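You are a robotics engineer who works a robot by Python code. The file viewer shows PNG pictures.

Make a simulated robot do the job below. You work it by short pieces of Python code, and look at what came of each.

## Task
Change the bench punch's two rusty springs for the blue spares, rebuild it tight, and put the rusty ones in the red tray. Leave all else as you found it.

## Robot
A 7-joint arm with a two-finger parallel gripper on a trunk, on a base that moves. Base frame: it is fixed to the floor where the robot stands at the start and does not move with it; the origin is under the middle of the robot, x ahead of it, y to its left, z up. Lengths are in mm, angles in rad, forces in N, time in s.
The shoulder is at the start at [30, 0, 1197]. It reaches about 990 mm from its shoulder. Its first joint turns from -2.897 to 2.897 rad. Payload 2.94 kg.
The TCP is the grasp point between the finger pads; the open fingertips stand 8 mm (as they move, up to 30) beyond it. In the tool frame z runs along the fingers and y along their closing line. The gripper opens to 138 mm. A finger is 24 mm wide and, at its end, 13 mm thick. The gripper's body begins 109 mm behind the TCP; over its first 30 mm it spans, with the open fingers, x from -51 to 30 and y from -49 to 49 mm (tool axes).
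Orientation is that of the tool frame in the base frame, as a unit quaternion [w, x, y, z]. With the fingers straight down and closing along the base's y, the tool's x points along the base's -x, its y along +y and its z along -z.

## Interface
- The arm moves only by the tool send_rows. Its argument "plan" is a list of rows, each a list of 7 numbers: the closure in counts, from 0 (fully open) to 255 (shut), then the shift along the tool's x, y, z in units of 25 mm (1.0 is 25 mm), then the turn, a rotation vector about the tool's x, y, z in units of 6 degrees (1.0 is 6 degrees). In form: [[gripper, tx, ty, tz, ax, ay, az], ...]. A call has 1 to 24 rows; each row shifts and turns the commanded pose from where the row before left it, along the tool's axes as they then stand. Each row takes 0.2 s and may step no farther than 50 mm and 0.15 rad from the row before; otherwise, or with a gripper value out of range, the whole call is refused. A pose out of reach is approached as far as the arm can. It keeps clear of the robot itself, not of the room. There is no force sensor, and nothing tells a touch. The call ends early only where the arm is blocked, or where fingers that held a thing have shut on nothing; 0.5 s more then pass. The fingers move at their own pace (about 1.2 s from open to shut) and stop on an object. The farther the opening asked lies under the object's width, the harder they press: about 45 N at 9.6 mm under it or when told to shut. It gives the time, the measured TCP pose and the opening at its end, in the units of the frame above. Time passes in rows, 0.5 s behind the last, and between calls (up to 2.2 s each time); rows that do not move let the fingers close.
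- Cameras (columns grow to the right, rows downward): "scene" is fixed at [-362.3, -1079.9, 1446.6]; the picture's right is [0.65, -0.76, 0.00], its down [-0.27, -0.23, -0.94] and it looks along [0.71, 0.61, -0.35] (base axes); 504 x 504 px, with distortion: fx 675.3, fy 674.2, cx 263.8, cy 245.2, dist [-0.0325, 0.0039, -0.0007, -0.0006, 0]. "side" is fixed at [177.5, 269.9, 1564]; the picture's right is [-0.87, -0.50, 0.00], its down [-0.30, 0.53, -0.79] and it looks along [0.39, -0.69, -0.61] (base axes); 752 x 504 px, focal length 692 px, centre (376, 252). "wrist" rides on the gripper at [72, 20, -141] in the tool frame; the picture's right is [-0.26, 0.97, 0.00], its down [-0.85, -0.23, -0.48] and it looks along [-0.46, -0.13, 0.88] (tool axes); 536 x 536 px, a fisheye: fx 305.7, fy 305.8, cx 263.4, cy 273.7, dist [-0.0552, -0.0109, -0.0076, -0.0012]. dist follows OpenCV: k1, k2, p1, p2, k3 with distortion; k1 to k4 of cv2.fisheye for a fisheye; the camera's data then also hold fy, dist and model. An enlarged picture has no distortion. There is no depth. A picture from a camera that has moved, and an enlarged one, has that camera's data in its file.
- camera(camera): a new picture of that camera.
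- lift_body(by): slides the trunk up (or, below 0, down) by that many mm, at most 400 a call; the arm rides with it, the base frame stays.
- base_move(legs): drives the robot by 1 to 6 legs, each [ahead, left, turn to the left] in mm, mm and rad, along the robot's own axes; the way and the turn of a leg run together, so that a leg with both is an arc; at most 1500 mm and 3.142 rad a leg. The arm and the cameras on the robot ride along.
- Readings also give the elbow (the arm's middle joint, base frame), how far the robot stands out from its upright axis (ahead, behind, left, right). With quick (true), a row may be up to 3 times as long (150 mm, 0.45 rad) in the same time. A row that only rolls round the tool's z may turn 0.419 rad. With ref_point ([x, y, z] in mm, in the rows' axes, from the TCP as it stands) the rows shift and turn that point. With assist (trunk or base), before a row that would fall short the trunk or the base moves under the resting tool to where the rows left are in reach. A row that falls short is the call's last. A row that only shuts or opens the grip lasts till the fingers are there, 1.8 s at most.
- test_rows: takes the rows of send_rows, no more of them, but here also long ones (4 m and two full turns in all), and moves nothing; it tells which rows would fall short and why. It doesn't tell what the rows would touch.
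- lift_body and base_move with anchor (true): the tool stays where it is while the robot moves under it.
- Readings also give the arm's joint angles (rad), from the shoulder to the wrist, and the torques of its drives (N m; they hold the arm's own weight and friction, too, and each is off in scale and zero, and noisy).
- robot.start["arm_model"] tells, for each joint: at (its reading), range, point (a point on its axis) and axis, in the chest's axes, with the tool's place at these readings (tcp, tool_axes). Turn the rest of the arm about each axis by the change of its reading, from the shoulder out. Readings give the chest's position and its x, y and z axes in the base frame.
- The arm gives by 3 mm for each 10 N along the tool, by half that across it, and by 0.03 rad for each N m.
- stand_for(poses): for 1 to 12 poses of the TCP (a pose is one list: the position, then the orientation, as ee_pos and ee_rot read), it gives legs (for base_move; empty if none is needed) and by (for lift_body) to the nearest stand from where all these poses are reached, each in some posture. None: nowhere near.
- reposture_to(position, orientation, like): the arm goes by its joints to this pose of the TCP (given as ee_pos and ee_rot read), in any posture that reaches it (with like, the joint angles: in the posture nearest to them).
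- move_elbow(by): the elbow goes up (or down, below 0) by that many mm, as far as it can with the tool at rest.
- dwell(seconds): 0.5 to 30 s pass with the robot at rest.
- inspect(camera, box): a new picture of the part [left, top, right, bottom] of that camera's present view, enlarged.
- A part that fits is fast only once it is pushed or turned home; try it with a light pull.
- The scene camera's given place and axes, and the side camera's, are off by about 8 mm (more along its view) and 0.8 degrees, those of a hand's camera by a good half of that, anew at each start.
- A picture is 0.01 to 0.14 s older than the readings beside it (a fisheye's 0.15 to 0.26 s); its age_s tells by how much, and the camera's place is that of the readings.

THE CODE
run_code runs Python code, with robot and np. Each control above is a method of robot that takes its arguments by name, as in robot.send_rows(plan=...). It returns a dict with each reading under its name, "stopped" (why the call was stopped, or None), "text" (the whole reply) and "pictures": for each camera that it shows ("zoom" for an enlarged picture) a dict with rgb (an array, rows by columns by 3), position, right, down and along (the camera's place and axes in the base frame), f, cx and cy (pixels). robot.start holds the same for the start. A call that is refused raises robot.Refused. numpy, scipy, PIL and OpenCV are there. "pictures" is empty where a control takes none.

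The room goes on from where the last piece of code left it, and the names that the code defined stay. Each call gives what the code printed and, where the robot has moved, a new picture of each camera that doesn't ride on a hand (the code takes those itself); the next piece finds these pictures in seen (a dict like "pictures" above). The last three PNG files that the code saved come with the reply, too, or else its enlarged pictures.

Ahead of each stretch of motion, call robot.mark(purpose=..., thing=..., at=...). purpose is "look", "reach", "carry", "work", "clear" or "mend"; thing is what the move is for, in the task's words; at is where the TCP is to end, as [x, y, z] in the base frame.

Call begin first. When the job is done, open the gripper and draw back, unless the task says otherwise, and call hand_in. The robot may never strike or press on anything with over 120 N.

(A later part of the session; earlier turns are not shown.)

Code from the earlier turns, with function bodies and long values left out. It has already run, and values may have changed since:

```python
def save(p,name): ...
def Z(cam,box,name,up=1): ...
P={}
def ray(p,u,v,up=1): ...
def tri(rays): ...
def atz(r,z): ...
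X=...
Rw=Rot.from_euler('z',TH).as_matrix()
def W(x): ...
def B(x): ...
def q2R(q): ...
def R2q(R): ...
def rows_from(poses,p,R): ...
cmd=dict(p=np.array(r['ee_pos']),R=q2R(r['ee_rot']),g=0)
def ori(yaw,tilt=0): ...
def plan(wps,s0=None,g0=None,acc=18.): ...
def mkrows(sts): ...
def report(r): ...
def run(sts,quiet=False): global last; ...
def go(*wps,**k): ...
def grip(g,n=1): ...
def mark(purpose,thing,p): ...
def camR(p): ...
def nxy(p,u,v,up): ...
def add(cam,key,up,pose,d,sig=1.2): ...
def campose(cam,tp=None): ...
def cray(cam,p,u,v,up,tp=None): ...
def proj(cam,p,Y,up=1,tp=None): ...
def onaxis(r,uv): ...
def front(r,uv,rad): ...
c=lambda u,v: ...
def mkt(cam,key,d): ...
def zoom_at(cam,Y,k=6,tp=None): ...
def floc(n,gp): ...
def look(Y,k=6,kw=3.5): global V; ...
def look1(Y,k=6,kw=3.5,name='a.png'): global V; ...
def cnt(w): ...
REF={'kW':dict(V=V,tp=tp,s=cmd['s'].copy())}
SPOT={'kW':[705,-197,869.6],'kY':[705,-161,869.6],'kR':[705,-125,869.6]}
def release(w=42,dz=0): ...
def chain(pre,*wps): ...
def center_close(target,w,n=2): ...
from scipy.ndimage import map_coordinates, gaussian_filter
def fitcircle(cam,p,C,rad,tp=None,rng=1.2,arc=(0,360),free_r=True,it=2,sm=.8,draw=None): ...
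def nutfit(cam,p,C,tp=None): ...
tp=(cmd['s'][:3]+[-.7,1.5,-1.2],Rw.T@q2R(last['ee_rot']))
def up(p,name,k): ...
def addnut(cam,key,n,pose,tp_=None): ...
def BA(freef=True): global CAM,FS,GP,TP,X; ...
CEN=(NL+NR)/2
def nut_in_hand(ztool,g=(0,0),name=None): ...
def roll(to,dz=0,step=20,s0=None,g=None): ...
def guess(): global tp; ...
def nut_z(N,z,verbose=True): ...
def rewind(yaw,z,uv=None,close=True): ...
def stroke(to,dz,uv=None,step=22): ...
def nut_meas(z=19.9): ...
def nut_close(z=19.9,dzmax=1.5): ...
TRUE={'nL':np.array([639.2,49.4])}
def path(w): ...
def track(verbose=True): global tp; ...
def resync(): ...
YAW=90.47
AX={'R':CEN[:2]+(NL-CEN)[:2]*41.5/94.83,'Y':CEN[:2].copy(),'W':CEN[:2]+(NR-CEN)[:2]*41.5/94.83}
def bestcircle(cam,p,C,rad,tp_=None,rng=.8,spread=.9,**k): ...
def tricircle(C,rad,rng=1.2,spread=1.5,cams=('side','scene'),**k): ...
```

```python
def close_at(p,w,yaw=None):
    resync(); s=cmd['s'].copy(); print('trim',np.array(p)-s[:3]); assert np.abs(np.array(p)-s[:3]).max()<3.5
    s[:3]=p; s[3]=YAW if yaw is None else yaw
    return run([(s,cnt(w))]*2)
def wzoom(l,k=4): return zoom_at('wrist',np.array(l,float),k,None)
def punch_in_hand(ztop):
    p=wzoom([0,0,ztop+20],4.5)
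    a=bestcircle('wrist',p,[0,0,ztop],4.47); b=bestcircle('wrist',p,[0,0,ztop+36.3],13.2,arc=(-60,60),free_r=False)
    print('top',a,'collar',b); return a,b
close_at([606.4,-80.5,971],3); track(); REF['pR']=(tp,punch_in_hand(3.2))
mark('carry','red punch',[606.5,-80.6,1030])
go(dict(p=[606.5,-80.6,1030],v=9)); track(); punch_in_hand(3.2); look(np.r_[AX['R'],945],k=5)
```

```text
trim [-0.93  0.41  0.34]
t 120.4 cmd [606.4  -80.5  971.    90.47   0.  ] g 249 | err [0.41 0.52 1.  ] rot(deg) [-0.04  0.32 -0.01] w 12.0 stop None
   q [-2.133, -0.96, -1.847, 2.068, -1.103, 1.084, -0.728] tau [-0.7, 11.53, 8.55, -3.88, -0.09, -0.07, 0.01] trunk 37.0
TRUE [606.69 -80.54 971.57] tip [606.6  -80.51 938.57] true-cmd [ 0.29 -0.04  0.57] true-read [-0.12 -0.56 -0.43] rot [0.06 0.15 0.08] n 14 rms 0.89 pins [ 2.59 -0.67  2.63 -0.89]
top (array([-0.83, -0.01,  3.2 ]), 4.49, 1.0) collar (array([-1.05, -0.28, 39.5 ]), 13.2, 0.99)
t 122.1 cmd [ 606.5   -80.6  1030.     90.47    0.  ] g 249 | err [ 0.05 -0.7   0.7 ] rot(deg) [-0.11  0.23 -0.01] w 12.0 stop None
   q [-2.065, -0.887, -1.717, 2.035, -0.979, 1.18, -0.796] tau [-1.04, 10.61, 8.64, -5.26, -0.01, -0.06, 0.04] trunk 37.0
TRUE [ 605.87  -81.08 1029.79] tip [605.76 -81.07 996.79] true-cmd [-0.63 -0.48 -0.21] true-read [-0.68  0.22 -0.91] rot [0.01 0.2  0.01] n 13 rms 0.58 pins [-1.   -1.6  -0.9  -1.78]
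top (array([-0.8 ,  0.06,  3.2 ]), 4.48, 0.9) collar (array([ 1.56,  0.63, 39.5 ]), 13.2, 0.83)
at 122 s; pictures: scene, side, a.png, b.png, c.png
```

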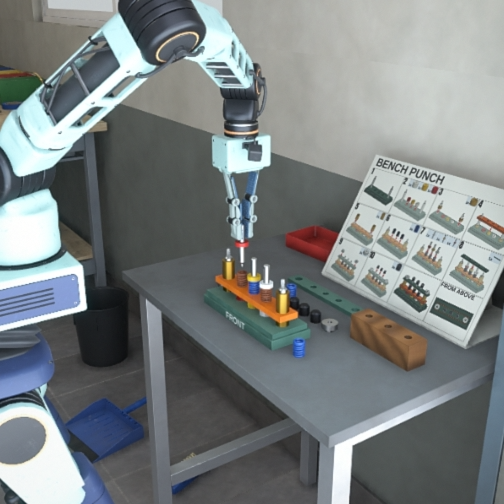

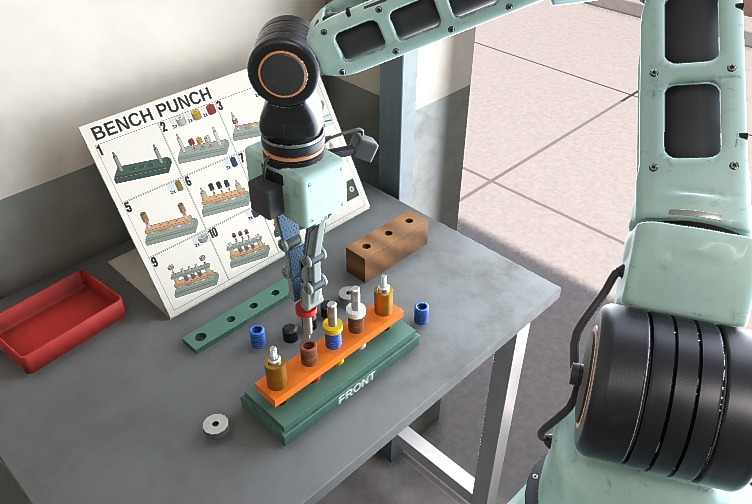

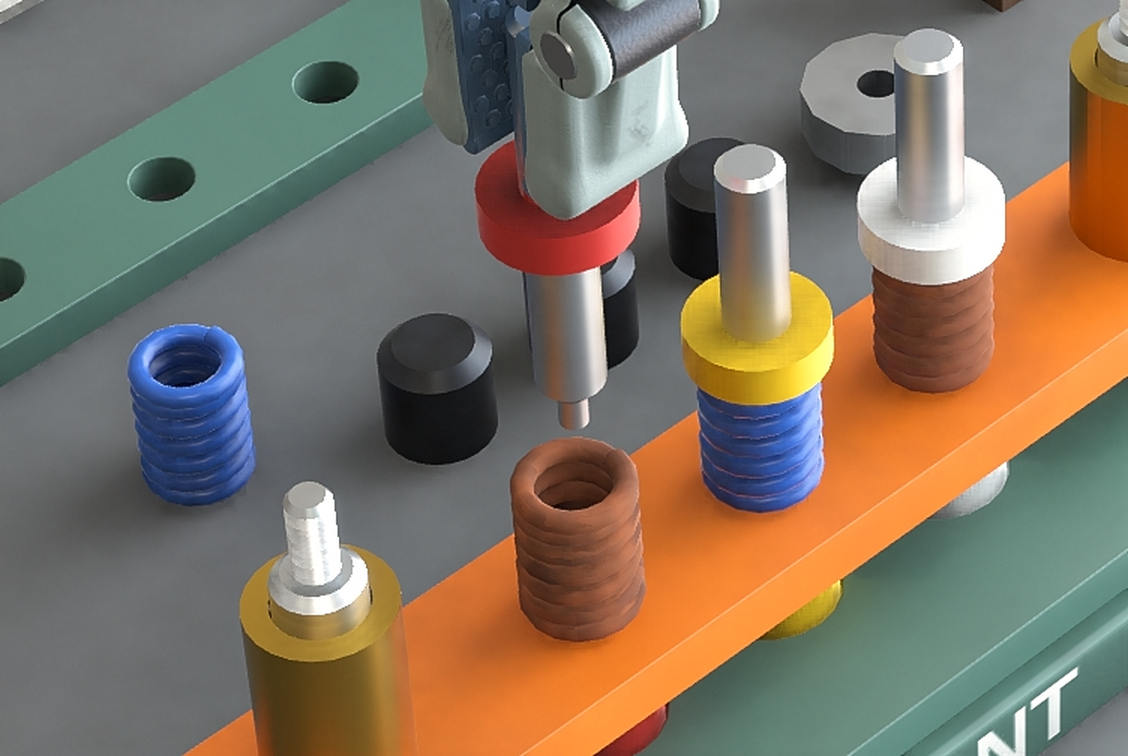

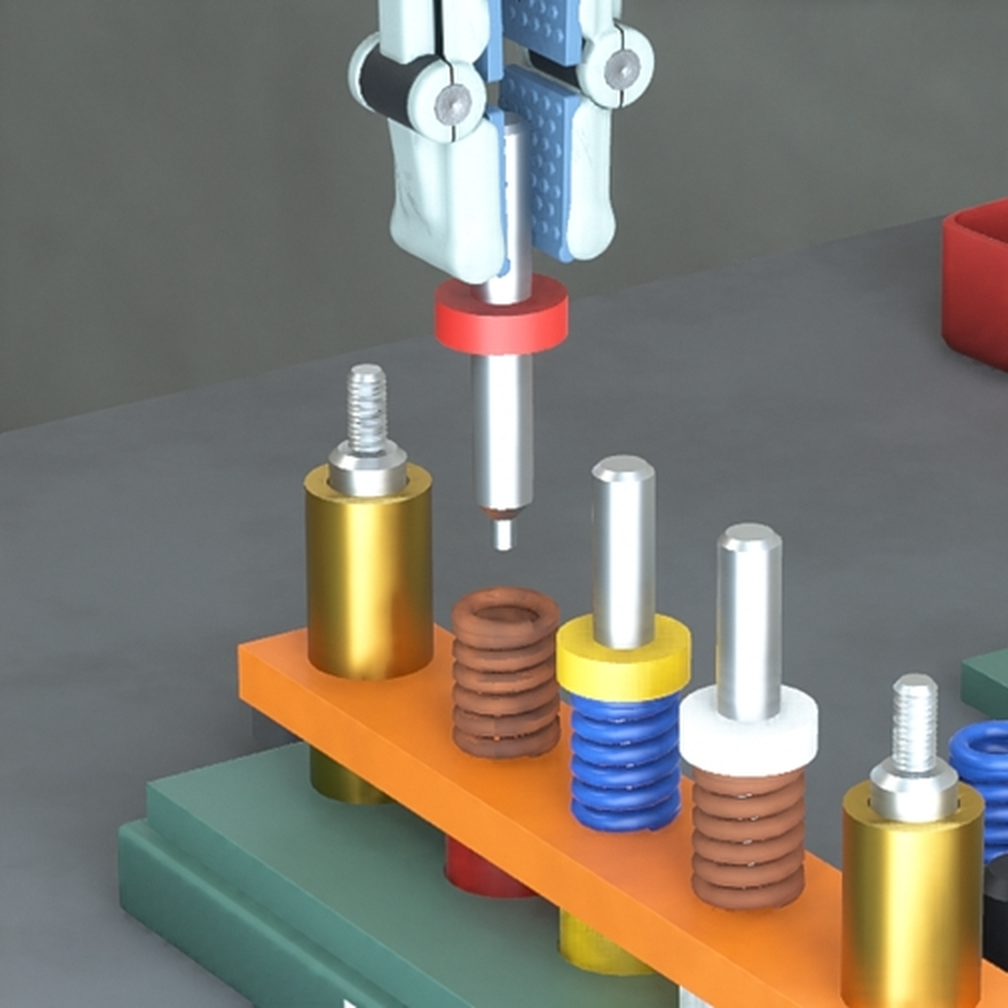

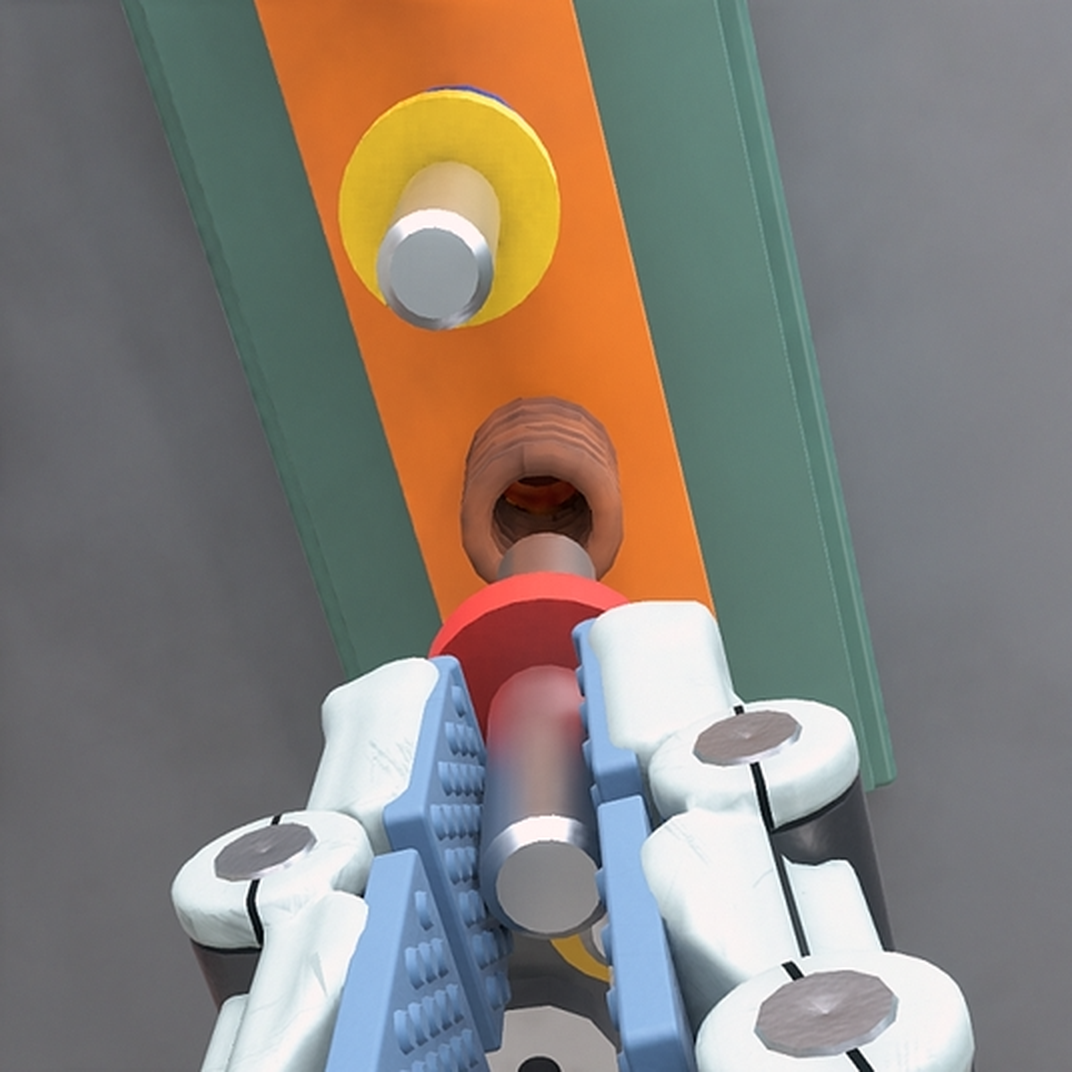

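```python
Y,e=tri([cray('side',V['side'],574,420,1.5),cray('scene',V['scene'],503,547,2)]); print(Y,e,tp[1].T@(Y-tp[0]))
def silh(cam,p,C,rad,zs,tp_=None,rng=1.8):
    """lateral offset of an upright cylinder's outline from C, across the view"""
    o,_=campose(cam,tp_); d=np.array(C[:2])-o[:2]; D=np.linalg.norm(d); d/=D; n=np.array([-d[1],d[0]])
    im=gaussian_filter(p['rgb'].astype(float),(.6,.6,0)); dr=np.linspace(-rng,rng,int(rng*40)+1); prof=[]
    for sg in(1,-1):
        acc=0
        for z in np.linspace(*zs,25):
            Y=np.c_[np.array(C[:2])+np.outer(sg*rad*D/np.sqrt(D*D-rad*rad)+dr,n),np.full(len(dr),z)]; uv=proj(cam,p,Y,1,tp_)
            pr=np.array([map_coordinates(im[...,ch],[uv[:,1],uv[:,0]],order=1,mode='nearest') for ch in range(3)]).T
            acc=acc+np.linalg.norm(np.gradient(pr,axis=0),axis=1)
        prof.append(gaussian_filter(acc,2))
    j=(gaussian_filter(prof[0],3)*gaussian_filter(prof[1],3)).argmax(); lo=max(j-7,0); ed=[dr[lo+q[lo:j+8].argmax()] for q in prof]
    return n,np.mean(ed),rad+(ed[0]-ed[1])/2
def cyl(C,rad,zs,rng=1.8,verbose=True):
    A=[];b=[];rr=[]
    for cam in('side','scene'):
        n,o,r_=silh(cam,zoom_at(cam,np.r_[C[:2],np.mean(zs)]),C,rad,zs,rng=rng); A.append(n);b.append(o);rr.append(r_)
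    c_=np.array(C[:2])+np.linalg.solve(A,b)
    if verbose: print('cyl',zs,c_,'lat',np.array(b),'r',np.array(rr))
    return c_
low=cyl(Y,6,(950,960)); cyl(Y,6,(962,970)); spR=cyl(AX['R'],10.6,(897,918))
LOWOFF=tp[1].T@(np.r_[low,955]-tp[0]); print(LOWOFF)
H1=np.array([738.6,-311.1,885.1])
TIPL=tp[0][2]-Y[2]; print('tip length',TIPL)
goal=np.r_[H1[:2]-(low-tp[0][:2])-[.4,.6],H1[2]+TIPL+2]
mark('carry','red punch',goal)
go(dict(z=1075,r=25),dict(p=[670,-150,1075],r=60),dict(p=[*goal[:2],1040],r=35),dict(p=goal+[0,0,10],v=30),dict(p=goal,v=6))
track(); c_=cyl((tp[0]+tp[1]@LOWOFF),6,(896,908)); print('off',c_-H1[:2]); look1(H1+[0,0,10],kw=5)
```

```text
[605.32 -80.62 936.47] [0.19, 0.19] [-0.44  0.23 93.32]
cyl (950, 960) [605.23 -80.43] lat [0.1  0.18] r [6.05 6.03]
cyl (962, 970) [605.27 -80.23] lat [0.28 0.25] r [6.22 6.05]
cyl (897, 918) [605.71 -79.81] lat [0.15 1.23] r [10.75 10.32]
[-0.64  0.38 74.79]
tip length 93.31423975241273
t 124.8 cmd [ 738.84 -312.35  980.41   90.47    0.  ] g 249 | err [-0.53  2.15  1.79] rot(deg) [ 0.    0.   -0.17] w 12.0 stop None
   q [-2.115, -1.206, -1.922, 1.302, -1.117, 1.356, -1.419] tau [-0.77, 18.01, 9.15, -3.89, -0.16, -0.23, 0.0] trunk 37.0
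TRUE [ 737.43 -311.7   981.4 ] tip [ 737.38 -311.66  948.4 ] true-cmd [-1.41  0.65  0.99] true-read [-0.88 -1.5  -0.8 ] rot [0.07 0.08 0.13] n 11 rms 0.97 pins [ 0.03 -0.81  0.01 -1.33]
cyl (896, 908) [ 737.55 -311.14] lat [ 0.3  -0.55] r [5.9 6. ]
off [-1.05 -0.04]
at 125 s; pictures: scene, side, a.png
```

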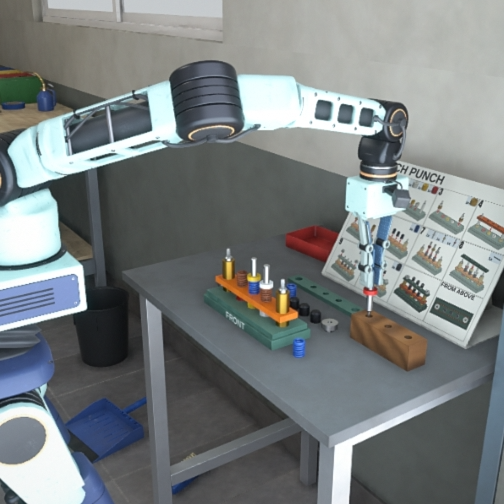

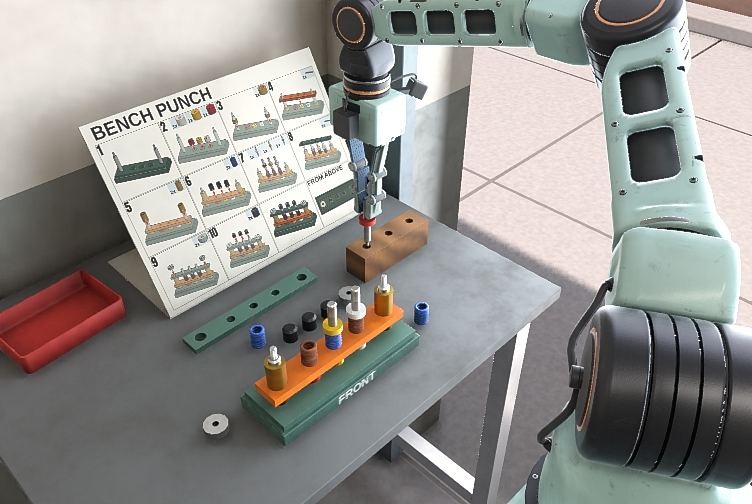

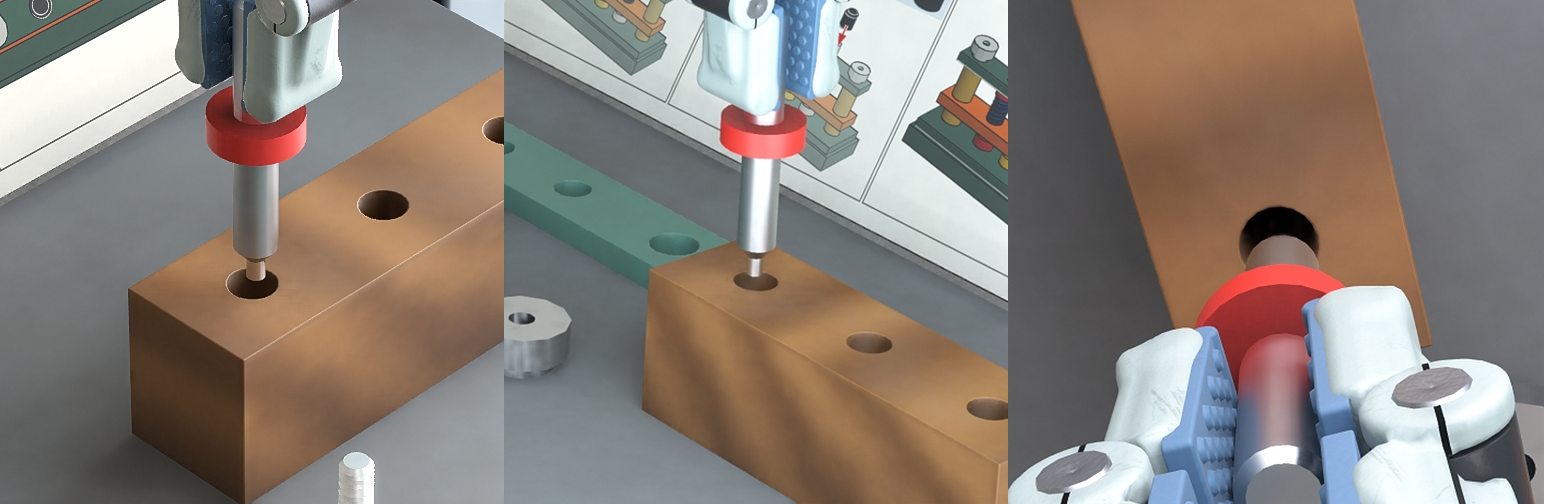

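```python
mark('carry','red punch',cmd['s'][:3]+[1.05,0,-42])
go(dict(d=[1.05,.04,-5],v=5),dict(d=[0,0,-10],v=5),dict(z=938.5,v=9))
track(); punch_in_hand(3.2); look1(H1+[0,0,10],kw=5)
```

```text
t 126.6 cmd [ 739.89 -312.31  938.5    90.47    0.  ] g 249 | err [-0.48  0.34  1.  ] rot(deg) [-0.02  0.16 -0.17] w 12.0 stop None
   q [-2.128, -1.264, -1.96, 1.307, -1.159, 1.297, -1.405] tau [-0.36, 18.45, 9.68, -3.31, -0.06, -0.21, 0.03] trunk 37.0
TRUE [ 738.96 -311.71  938.76] tip [ 738.95 -311.65  905.76] true-cmd [-0.93  0.6   0.26] true-read [-0.45  0.26 -0.74] rot [ 0.11  0.02 -0.01] n 11 rms 1.72 pins [ 0.33 -0.31 -0.72 -0.79]
top (array([-0.8 ,  0.08,  3.2 ]), 4.48, 0.92) collar (array([ 1.55,  0.58, 39.5 ]), 13.2, 0.86)
at 127 s; pictures: scene, side, a.png
```

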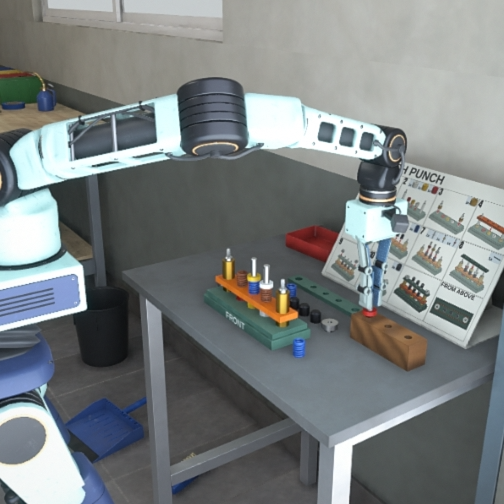

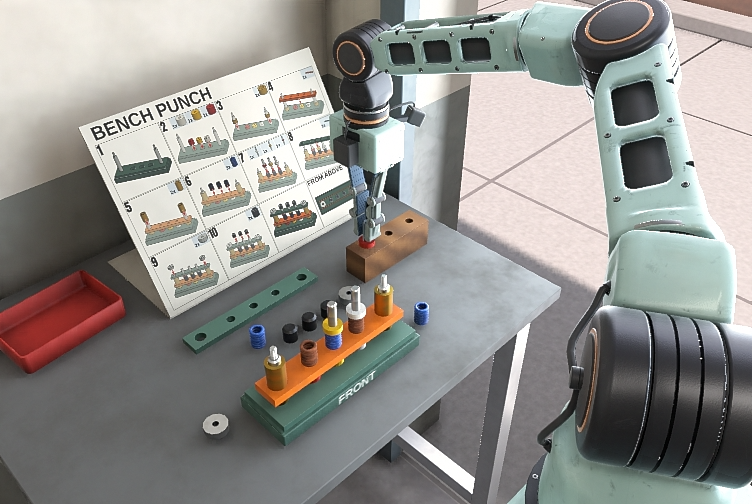

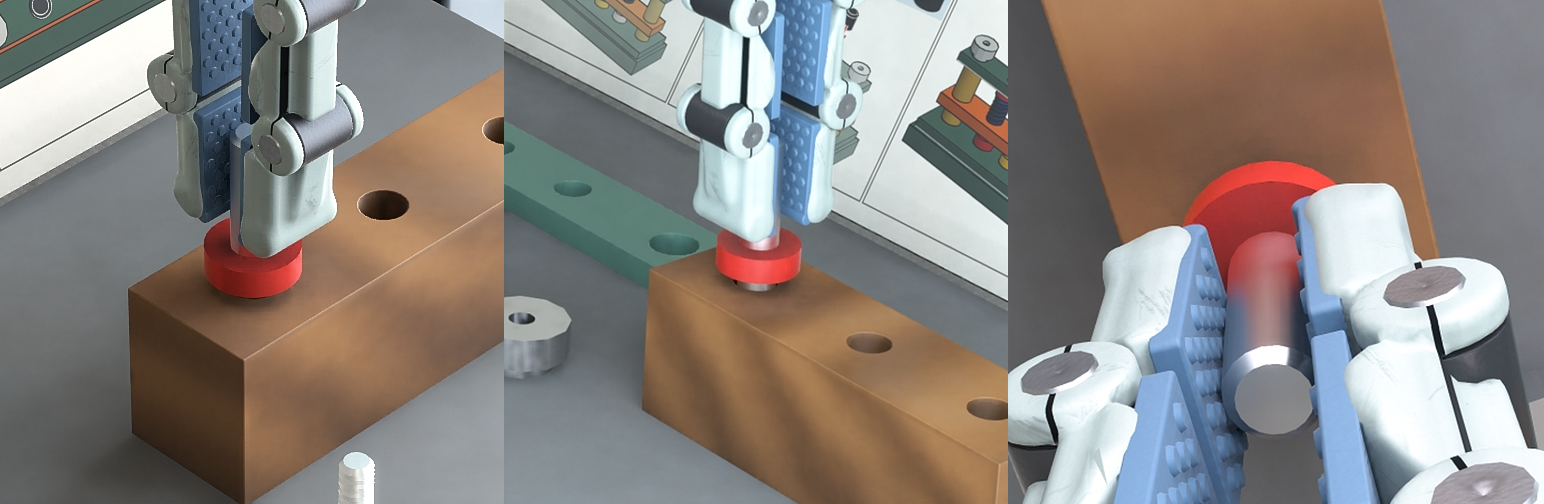

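```python
pre=plan([dict(d=[0,0,-5.3],v=4)]); pre.append((pre[-1][0].copy(),cnt(34)))
run(pre)
mark('reach','left rusty spring',[*spR,934])
go(dict(z=985,v=35,r=15),dict(p=[680,-190,1030],r=60),dict(p=[*(spR+[.3,-.3]),1025],r=30),dict(z=955,v=35),dict(z=934,v=12))
track(); look1(np.r_[AX['R'],915],kw=5)
def spring_in_hand(ztop,g=(0,0)):
    p=wzoom([0,0,ztop+5],5)
    a=bestcircle('wrist',p,[*g,ztop+2.1],10.7,arc=(100,290),free_r=False); b=bestcircle('wrist',p,[*g,ztop+2.1],6.35)
    print('outer',a,'inner',b); return a,b
spring_in_hand(tp[0][2]-923.2); cyl(AX['R'],10.6,(895,900));
```

```text
t 127.6 cmd [ 739.89 -312.31  933.2    90.47    0.  ] g 192 | err [-0.94  0.52  0.4 ] rot(deg) [ 0.    0.   -0.17] w 34.3 stop None
   q [-2.129, -1.272, -1.965, 1.307, -1.164, 1.29, -1.403] tau [-0.62, 18.68, 9.63, -2.98, -0.14, -0.15, 0.07] trunk 37.0
t 130.7 cmd [606.01 -80.11 934.    90.47   0.  ] g 192 | err [1.04 1.95 2.2 ] rot(deg) [ 0.02 -0.16  0.08] w 34.3 stop None
   q [-2.173, -1.014, -1.925, 2.082, -1.196, 1.028, -0.674] tau [-0.02, 12.02, 8.91, -3.05, -0.05, -0.18, 0.07] trunk 37.0
TRUE [606.75 -78.84 933.92] tip [606.82 -78.78 900.92] true-cmd [ 0.75  1.27 -0.08] true-read [-0.29 -0.68 -2.28] rot [ 0.11 -0.13  0.12] n 14 rms 0.87 pins [-0.29  0.44 -0.43  0.41]
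outer (array([-0.1 , -0.05, 12.82]), 10.7, 0.97) inner (array([ 0.22,  0.09, 12.82]), 6.82, 0.79)
cyl (895, 900) [607.64 -81.15] lat [ 0.25 -1.12] r [10.7  10.82]
at 131 s; pictures: scene, side, a.png
```

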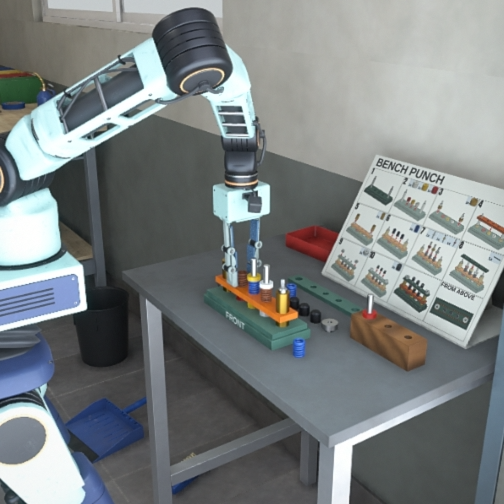

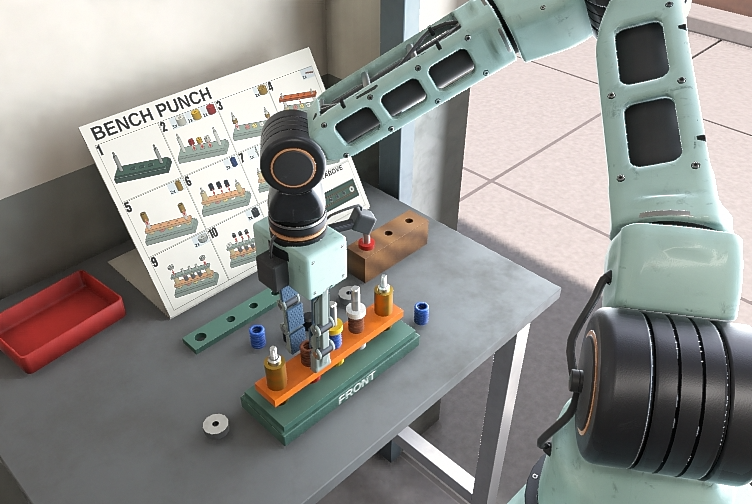

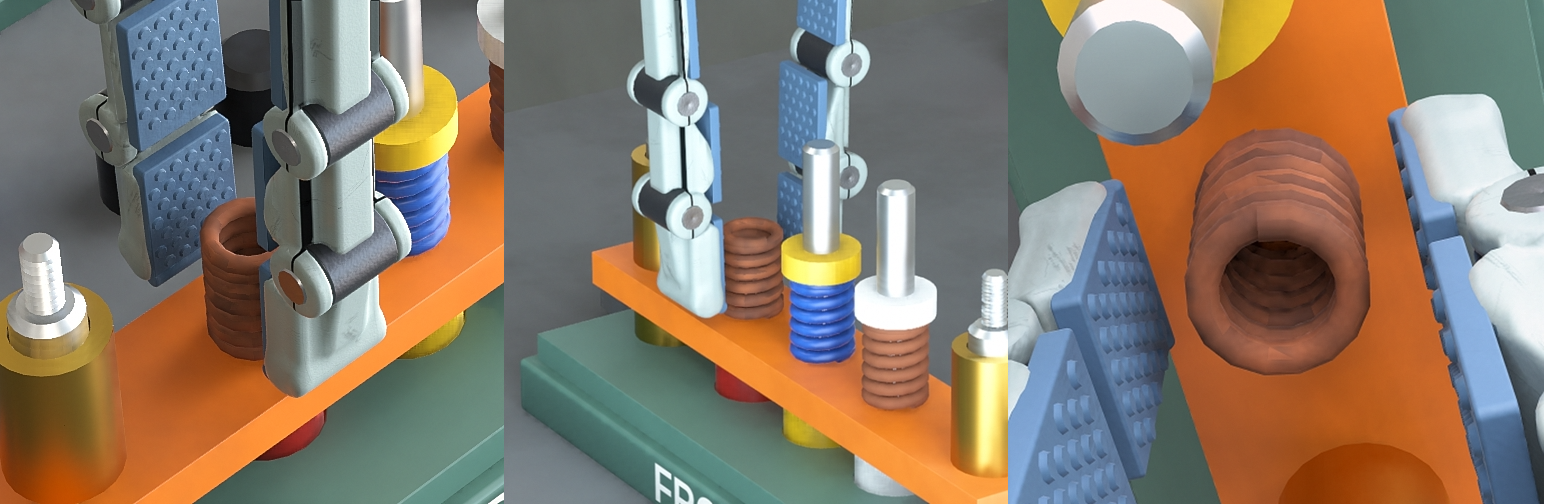

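```python
sp2=cyl([726.3,-82.2],10.7,(850,862),rng=2.5)
print(bestcircle('side',zoom_at('side',np.r_[sp2,863]),[*sp2,862.9],6.35))
grip(cnt(14))
SPOT['rR']=[726,-42,875.3]
mark('carry','left rusty spring',SPOT['rR'])
go(dict(d=[0,0,20],v=14,r=12),dict(p=[665,-76,954],r=30),dict(p=[726,-42,935],r=35),dict(z=885),dict(z=875.3,v=6))
track(); spring_in_hand(10.7); look1(np.array([726,-60,855.]),kw=3.5,name='b.png')
print(tricircle([*AX['R'],893.6],6.7,spread=.6,rng=.8))
pp=zoom_at('side',np.r_[AX['R'],893.6]); up(pp,'a.png',1.5)
```

```text
cyl (850, 862) [727.09 -82.69] lat [ 0.   -0.92] r [10.7  10.72]
(array([727.86, -83.04, 862.9 ]), 6.63, 0.75)
t 131.7 cmd [606.01 -80.11 934.    90.47   0.  ] g 229 | err [1.04 1.95 2.2 ] rot(deg) [ 0.02 -0.16  0.08] w 21.9 stop None
   q [-2.173, -1.014, -1.925, 2.084, -1.196, 1.026, -0.674] tau [-0.72, 11.92, 8.3, -3.36, -0.09, -0.16, 0.06] trunk 37.0
t 133.8 cmd [726.   -42.   875.3   90.47   0.  ] g 229 | err [-0.27  1.07  2.5 ] rot(deg) [ 0.02 -0.16  0.08] w 21.9 stop None
   q [-2.491, -1.241, -2.054, 1.623, -1.229, 1.096, -0.773] tau [-0.34, 15.9, 8.96, -2.38, -0.17, -0.2, 0.11] trunk 37.0
TRUE [726.05 -40.12 877.26] tip [726.19 -39.98 844.26] true-cmd [0.05 1.88 1.96] true-read [ 0.32  0.8  -0.54] rot [ 0.25 -0.25  0.19] n 11 rms 1.17 pins [-0.   -0.   -0.67 -0.09]
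outer (array([-0.2 , -0.34, 12.8 ]), 10.7, 0.83) inner (array([ 0.09, -0.23, 12.8 ]), 6.79, 0.82)
((array([606.41, -80.24, 893.55]), [0.05, 0.05]), [(6.53, 0.96), (6.54, 0.75)])
at 134 s; pictures: scene, side, b.png, a.png
```

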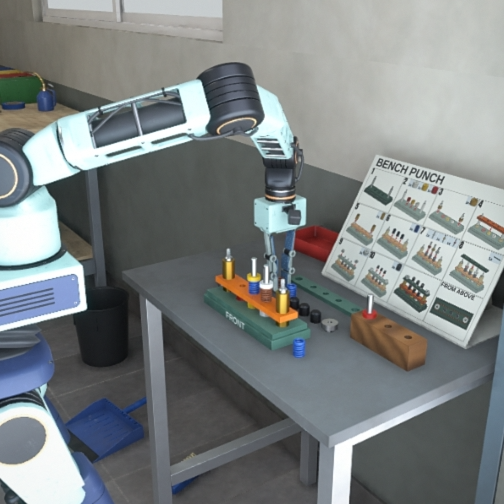

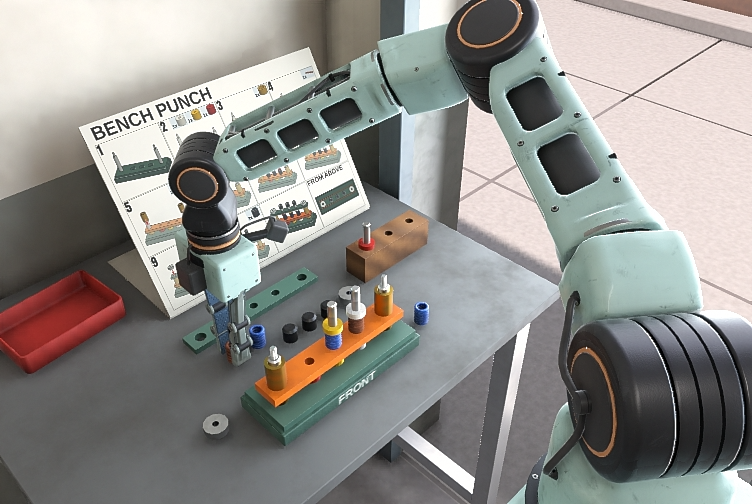

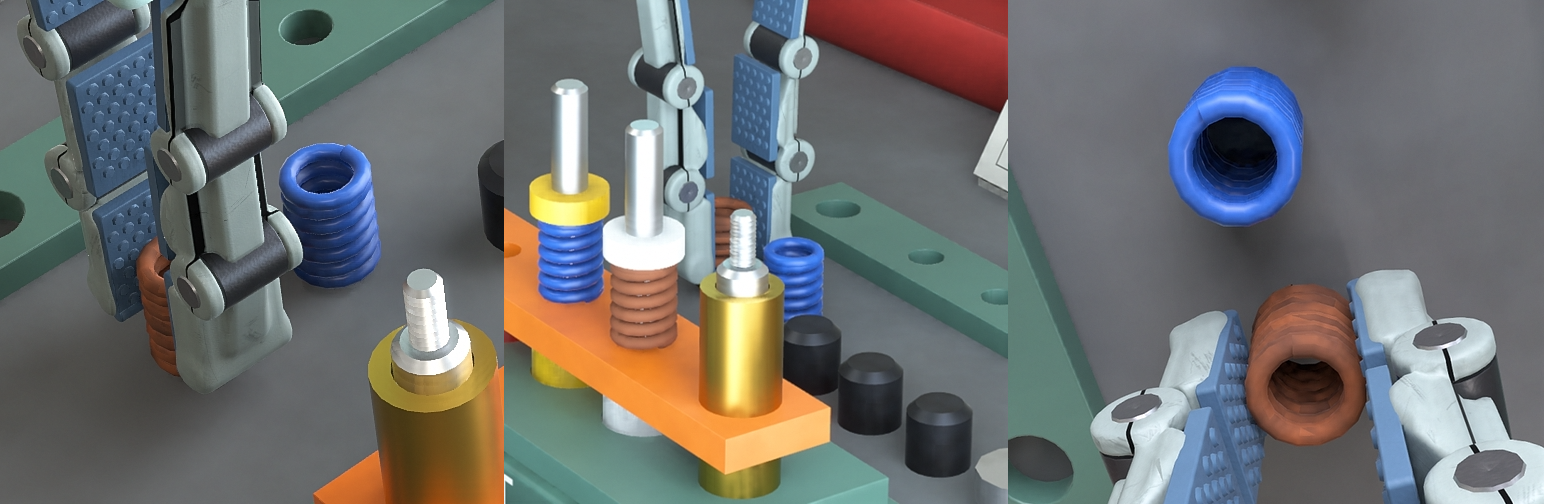

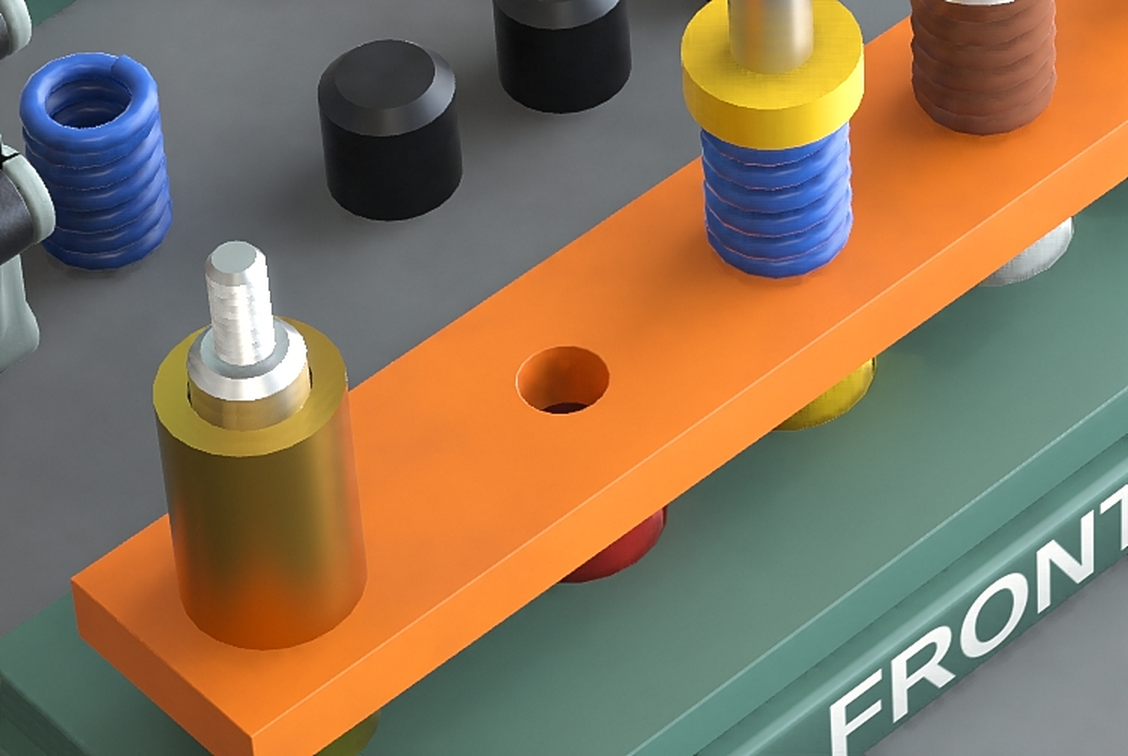

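```python
HOLE={'R':np.array([606.41,-80.24])}
c_=bestcircle('wrist',V['wrist'],[727.5,-82.8,863],10.7,tp,arc=(10,200),free_r=False); print(c_)
d=c_[0][:2]-(tp[0]+tp[1]@[0,-.2,13])[:2]
TRUE['rR']=np.array([726.2,-40])
mark('reach','blue spare spring',cmd['s'][:3]+[*d,-1.5])
run(chain(release(36,-1.5),dict(d=[*d,0],v=16)))
track(); a,b=spring_in_hand(10.7); look1(np.array([726,-70,855.]),kw=3.5)
```

```text
(array([727.25, -82.82, 863.  ]), 10.7, 0.71)
t 135.7 cmd [726.95 -84.76 873.8   90.47   0.  ] g 189 | err [-0.35  1.88  1.9 ] rot(deg) [ 0.11 -0.23  0.08] w 36.1 stop None
   q [-2.412, -1.244, -2.056, 1.62, -1.229, 1.093, -0.857] tau [-0.2, 16.67, 9.48, -2.65, -0.09, -0.08, 0.14] trunk 37.0
TRUE [726.54 -84.1  874.68] tip [726.74 -83.9  841.68] true-cmd [-0.41  0.66  0.88] true-read [-0.05 -1.22 -1.02] rot [ 0.35 -0.34  0.17] n 11 rms 0.99 pins [-0.54  1.4   0.06  0.42]
outer (array([ 1.31, -0.43, 12.8 ]), 10.7, 0.51) inner (array([ 0.96, -0.26, 12.8 ]), 6.06, 0.56)
at 136 s; pictures: scene, side, a.png
```

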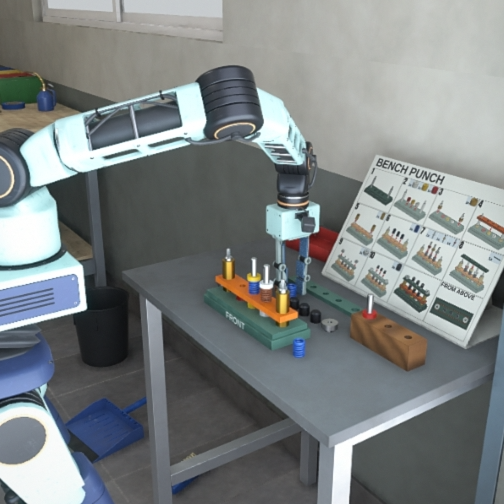

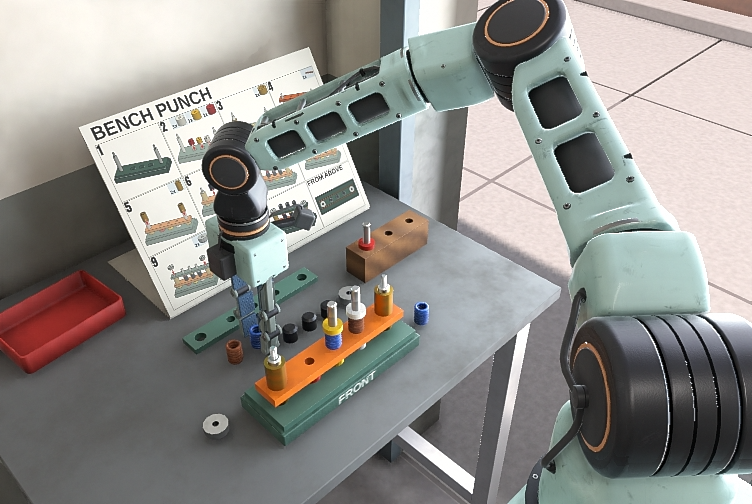

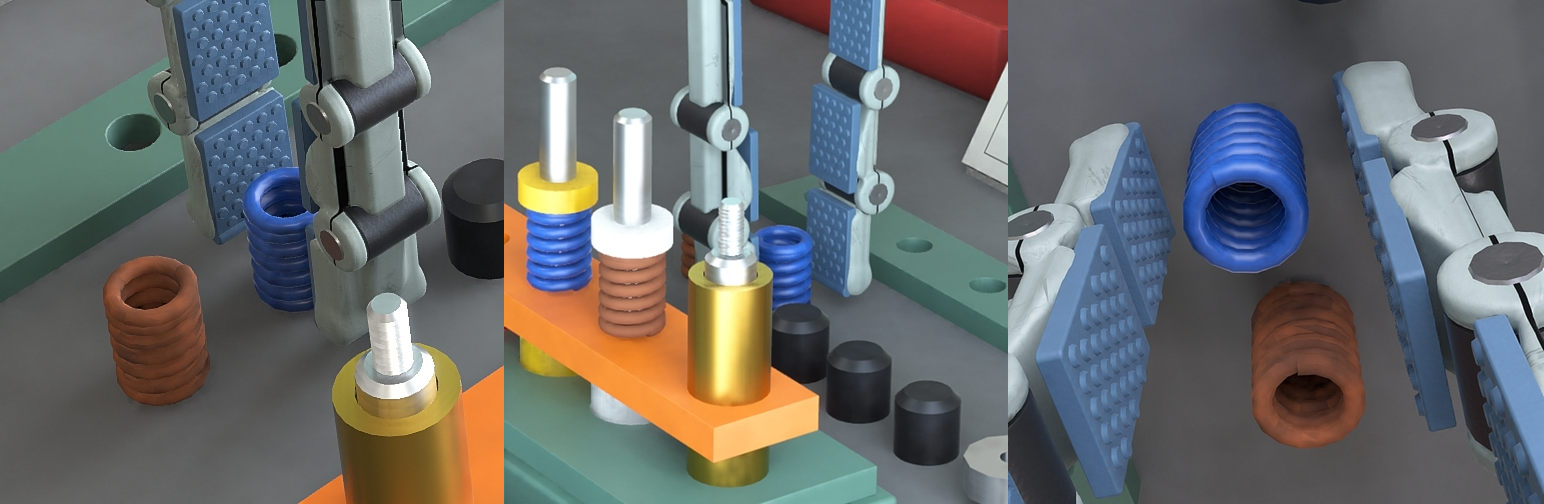

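```python
def spring_in_hand(ztop,verbose=True):
    p=wzoom([0,0,ztop+5],5); best=None
    for gx in(0,-1,1,-2,2):
        for gy in(0,-1,1):
            try: a=fitcircle('wrist',p,[gx,gy,ztop+2.1],10.7,arc=(95,295),rng=.7,free_r=False)
            except Exception: continue
            if best is None or a[2]>best[2]: best=a
        if best[2]>.93: break
    b=fitcircle('wrist',p,best[0],10.7,arc=(95,295),rng=.5)
    if verbose: print('spring in tool',best,b)
    return best[0]
c_=spring_in_hand(9.6)
s=cmd['s'].copy(); s[:2]+=(Rw.T@cmd['R']@np.r_[c_[0],c_[1]+.2,0])[:2]
run([(s,cnt(13))]*2)
mark('carry','blue spare spring',[*HOLE['R'],935])
goal=np.r_[HOLE['R']-[.4,.7],935.3]
go(dict(d=[0,0,25],v=20),dict(z=962,r=35),dict(p=goal+[0,0,22],r=14),dict(p=goal,v=8))
track(); c_=spring_in_hand(9.6); print('spring by wrist',tp[0]+tp[1]@c_,HOLE['R']); look(np.r_[HOLE['R'],900],kw=5)
```

```text
spring in tool (array([-2.83, -1.63, 11.7 ]), 10.7, 0.69) (array([-2.75, -1.72, 11.7 ]), 10.82, 0.99)
t 136.2 cmd [728.36 -81.92 873.8   90.47   0.  ] g 231 | err [ 0.4  -0.16  2.4 ] rot(deg) [ 0.11 -0.23  0.08] w 20.3 stop None
   q [-2.419, -1.246, -2.056, 1.613, -1.227, 1.096, -0.857] tau [-0.87, 16.02, 9.32, -3.16, -0.06, -0.04, 0.13] trunk 37.0
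t 138.6 cmd [606.01 -80.94 935.3   90.47   0.  ] g 231 | err [-0.69  0.34 -0.1 ] rot(deg) [ 0.11 -0.23  0.08] w 20.3 stop None
   q [-2.162, -1.011, -1.922, 2.087, -1.194, 1.026, -0.679] tau [-0.56, 11.44, 8.35, -3.1, -0.16, -0.26, 0.1] trunk 37.0
TRUE [605.59 -81.28 936.17] tip [605.74 -81.18 903.17] true-cmd [-0.42 -0.34  0.87] true-read [ 0.27 -0.69  0.97] rot [ 0.18 -0.26  0.12] n 12 rms 0.78 pins [-0.75 -0.4  -0.5  -0.35]
spring in tool (array([-1.88, -0.46, 11.7 ]), 10.7, 0.82) (array([-1.83, -0.47, 11.7 ]), 10.75, 0.83)
spring by wrist [606.08 -79.36 924.48] [606.41 -80.24]
at 139 s; pictures: scene, side, a.png, b.png, c.png
```

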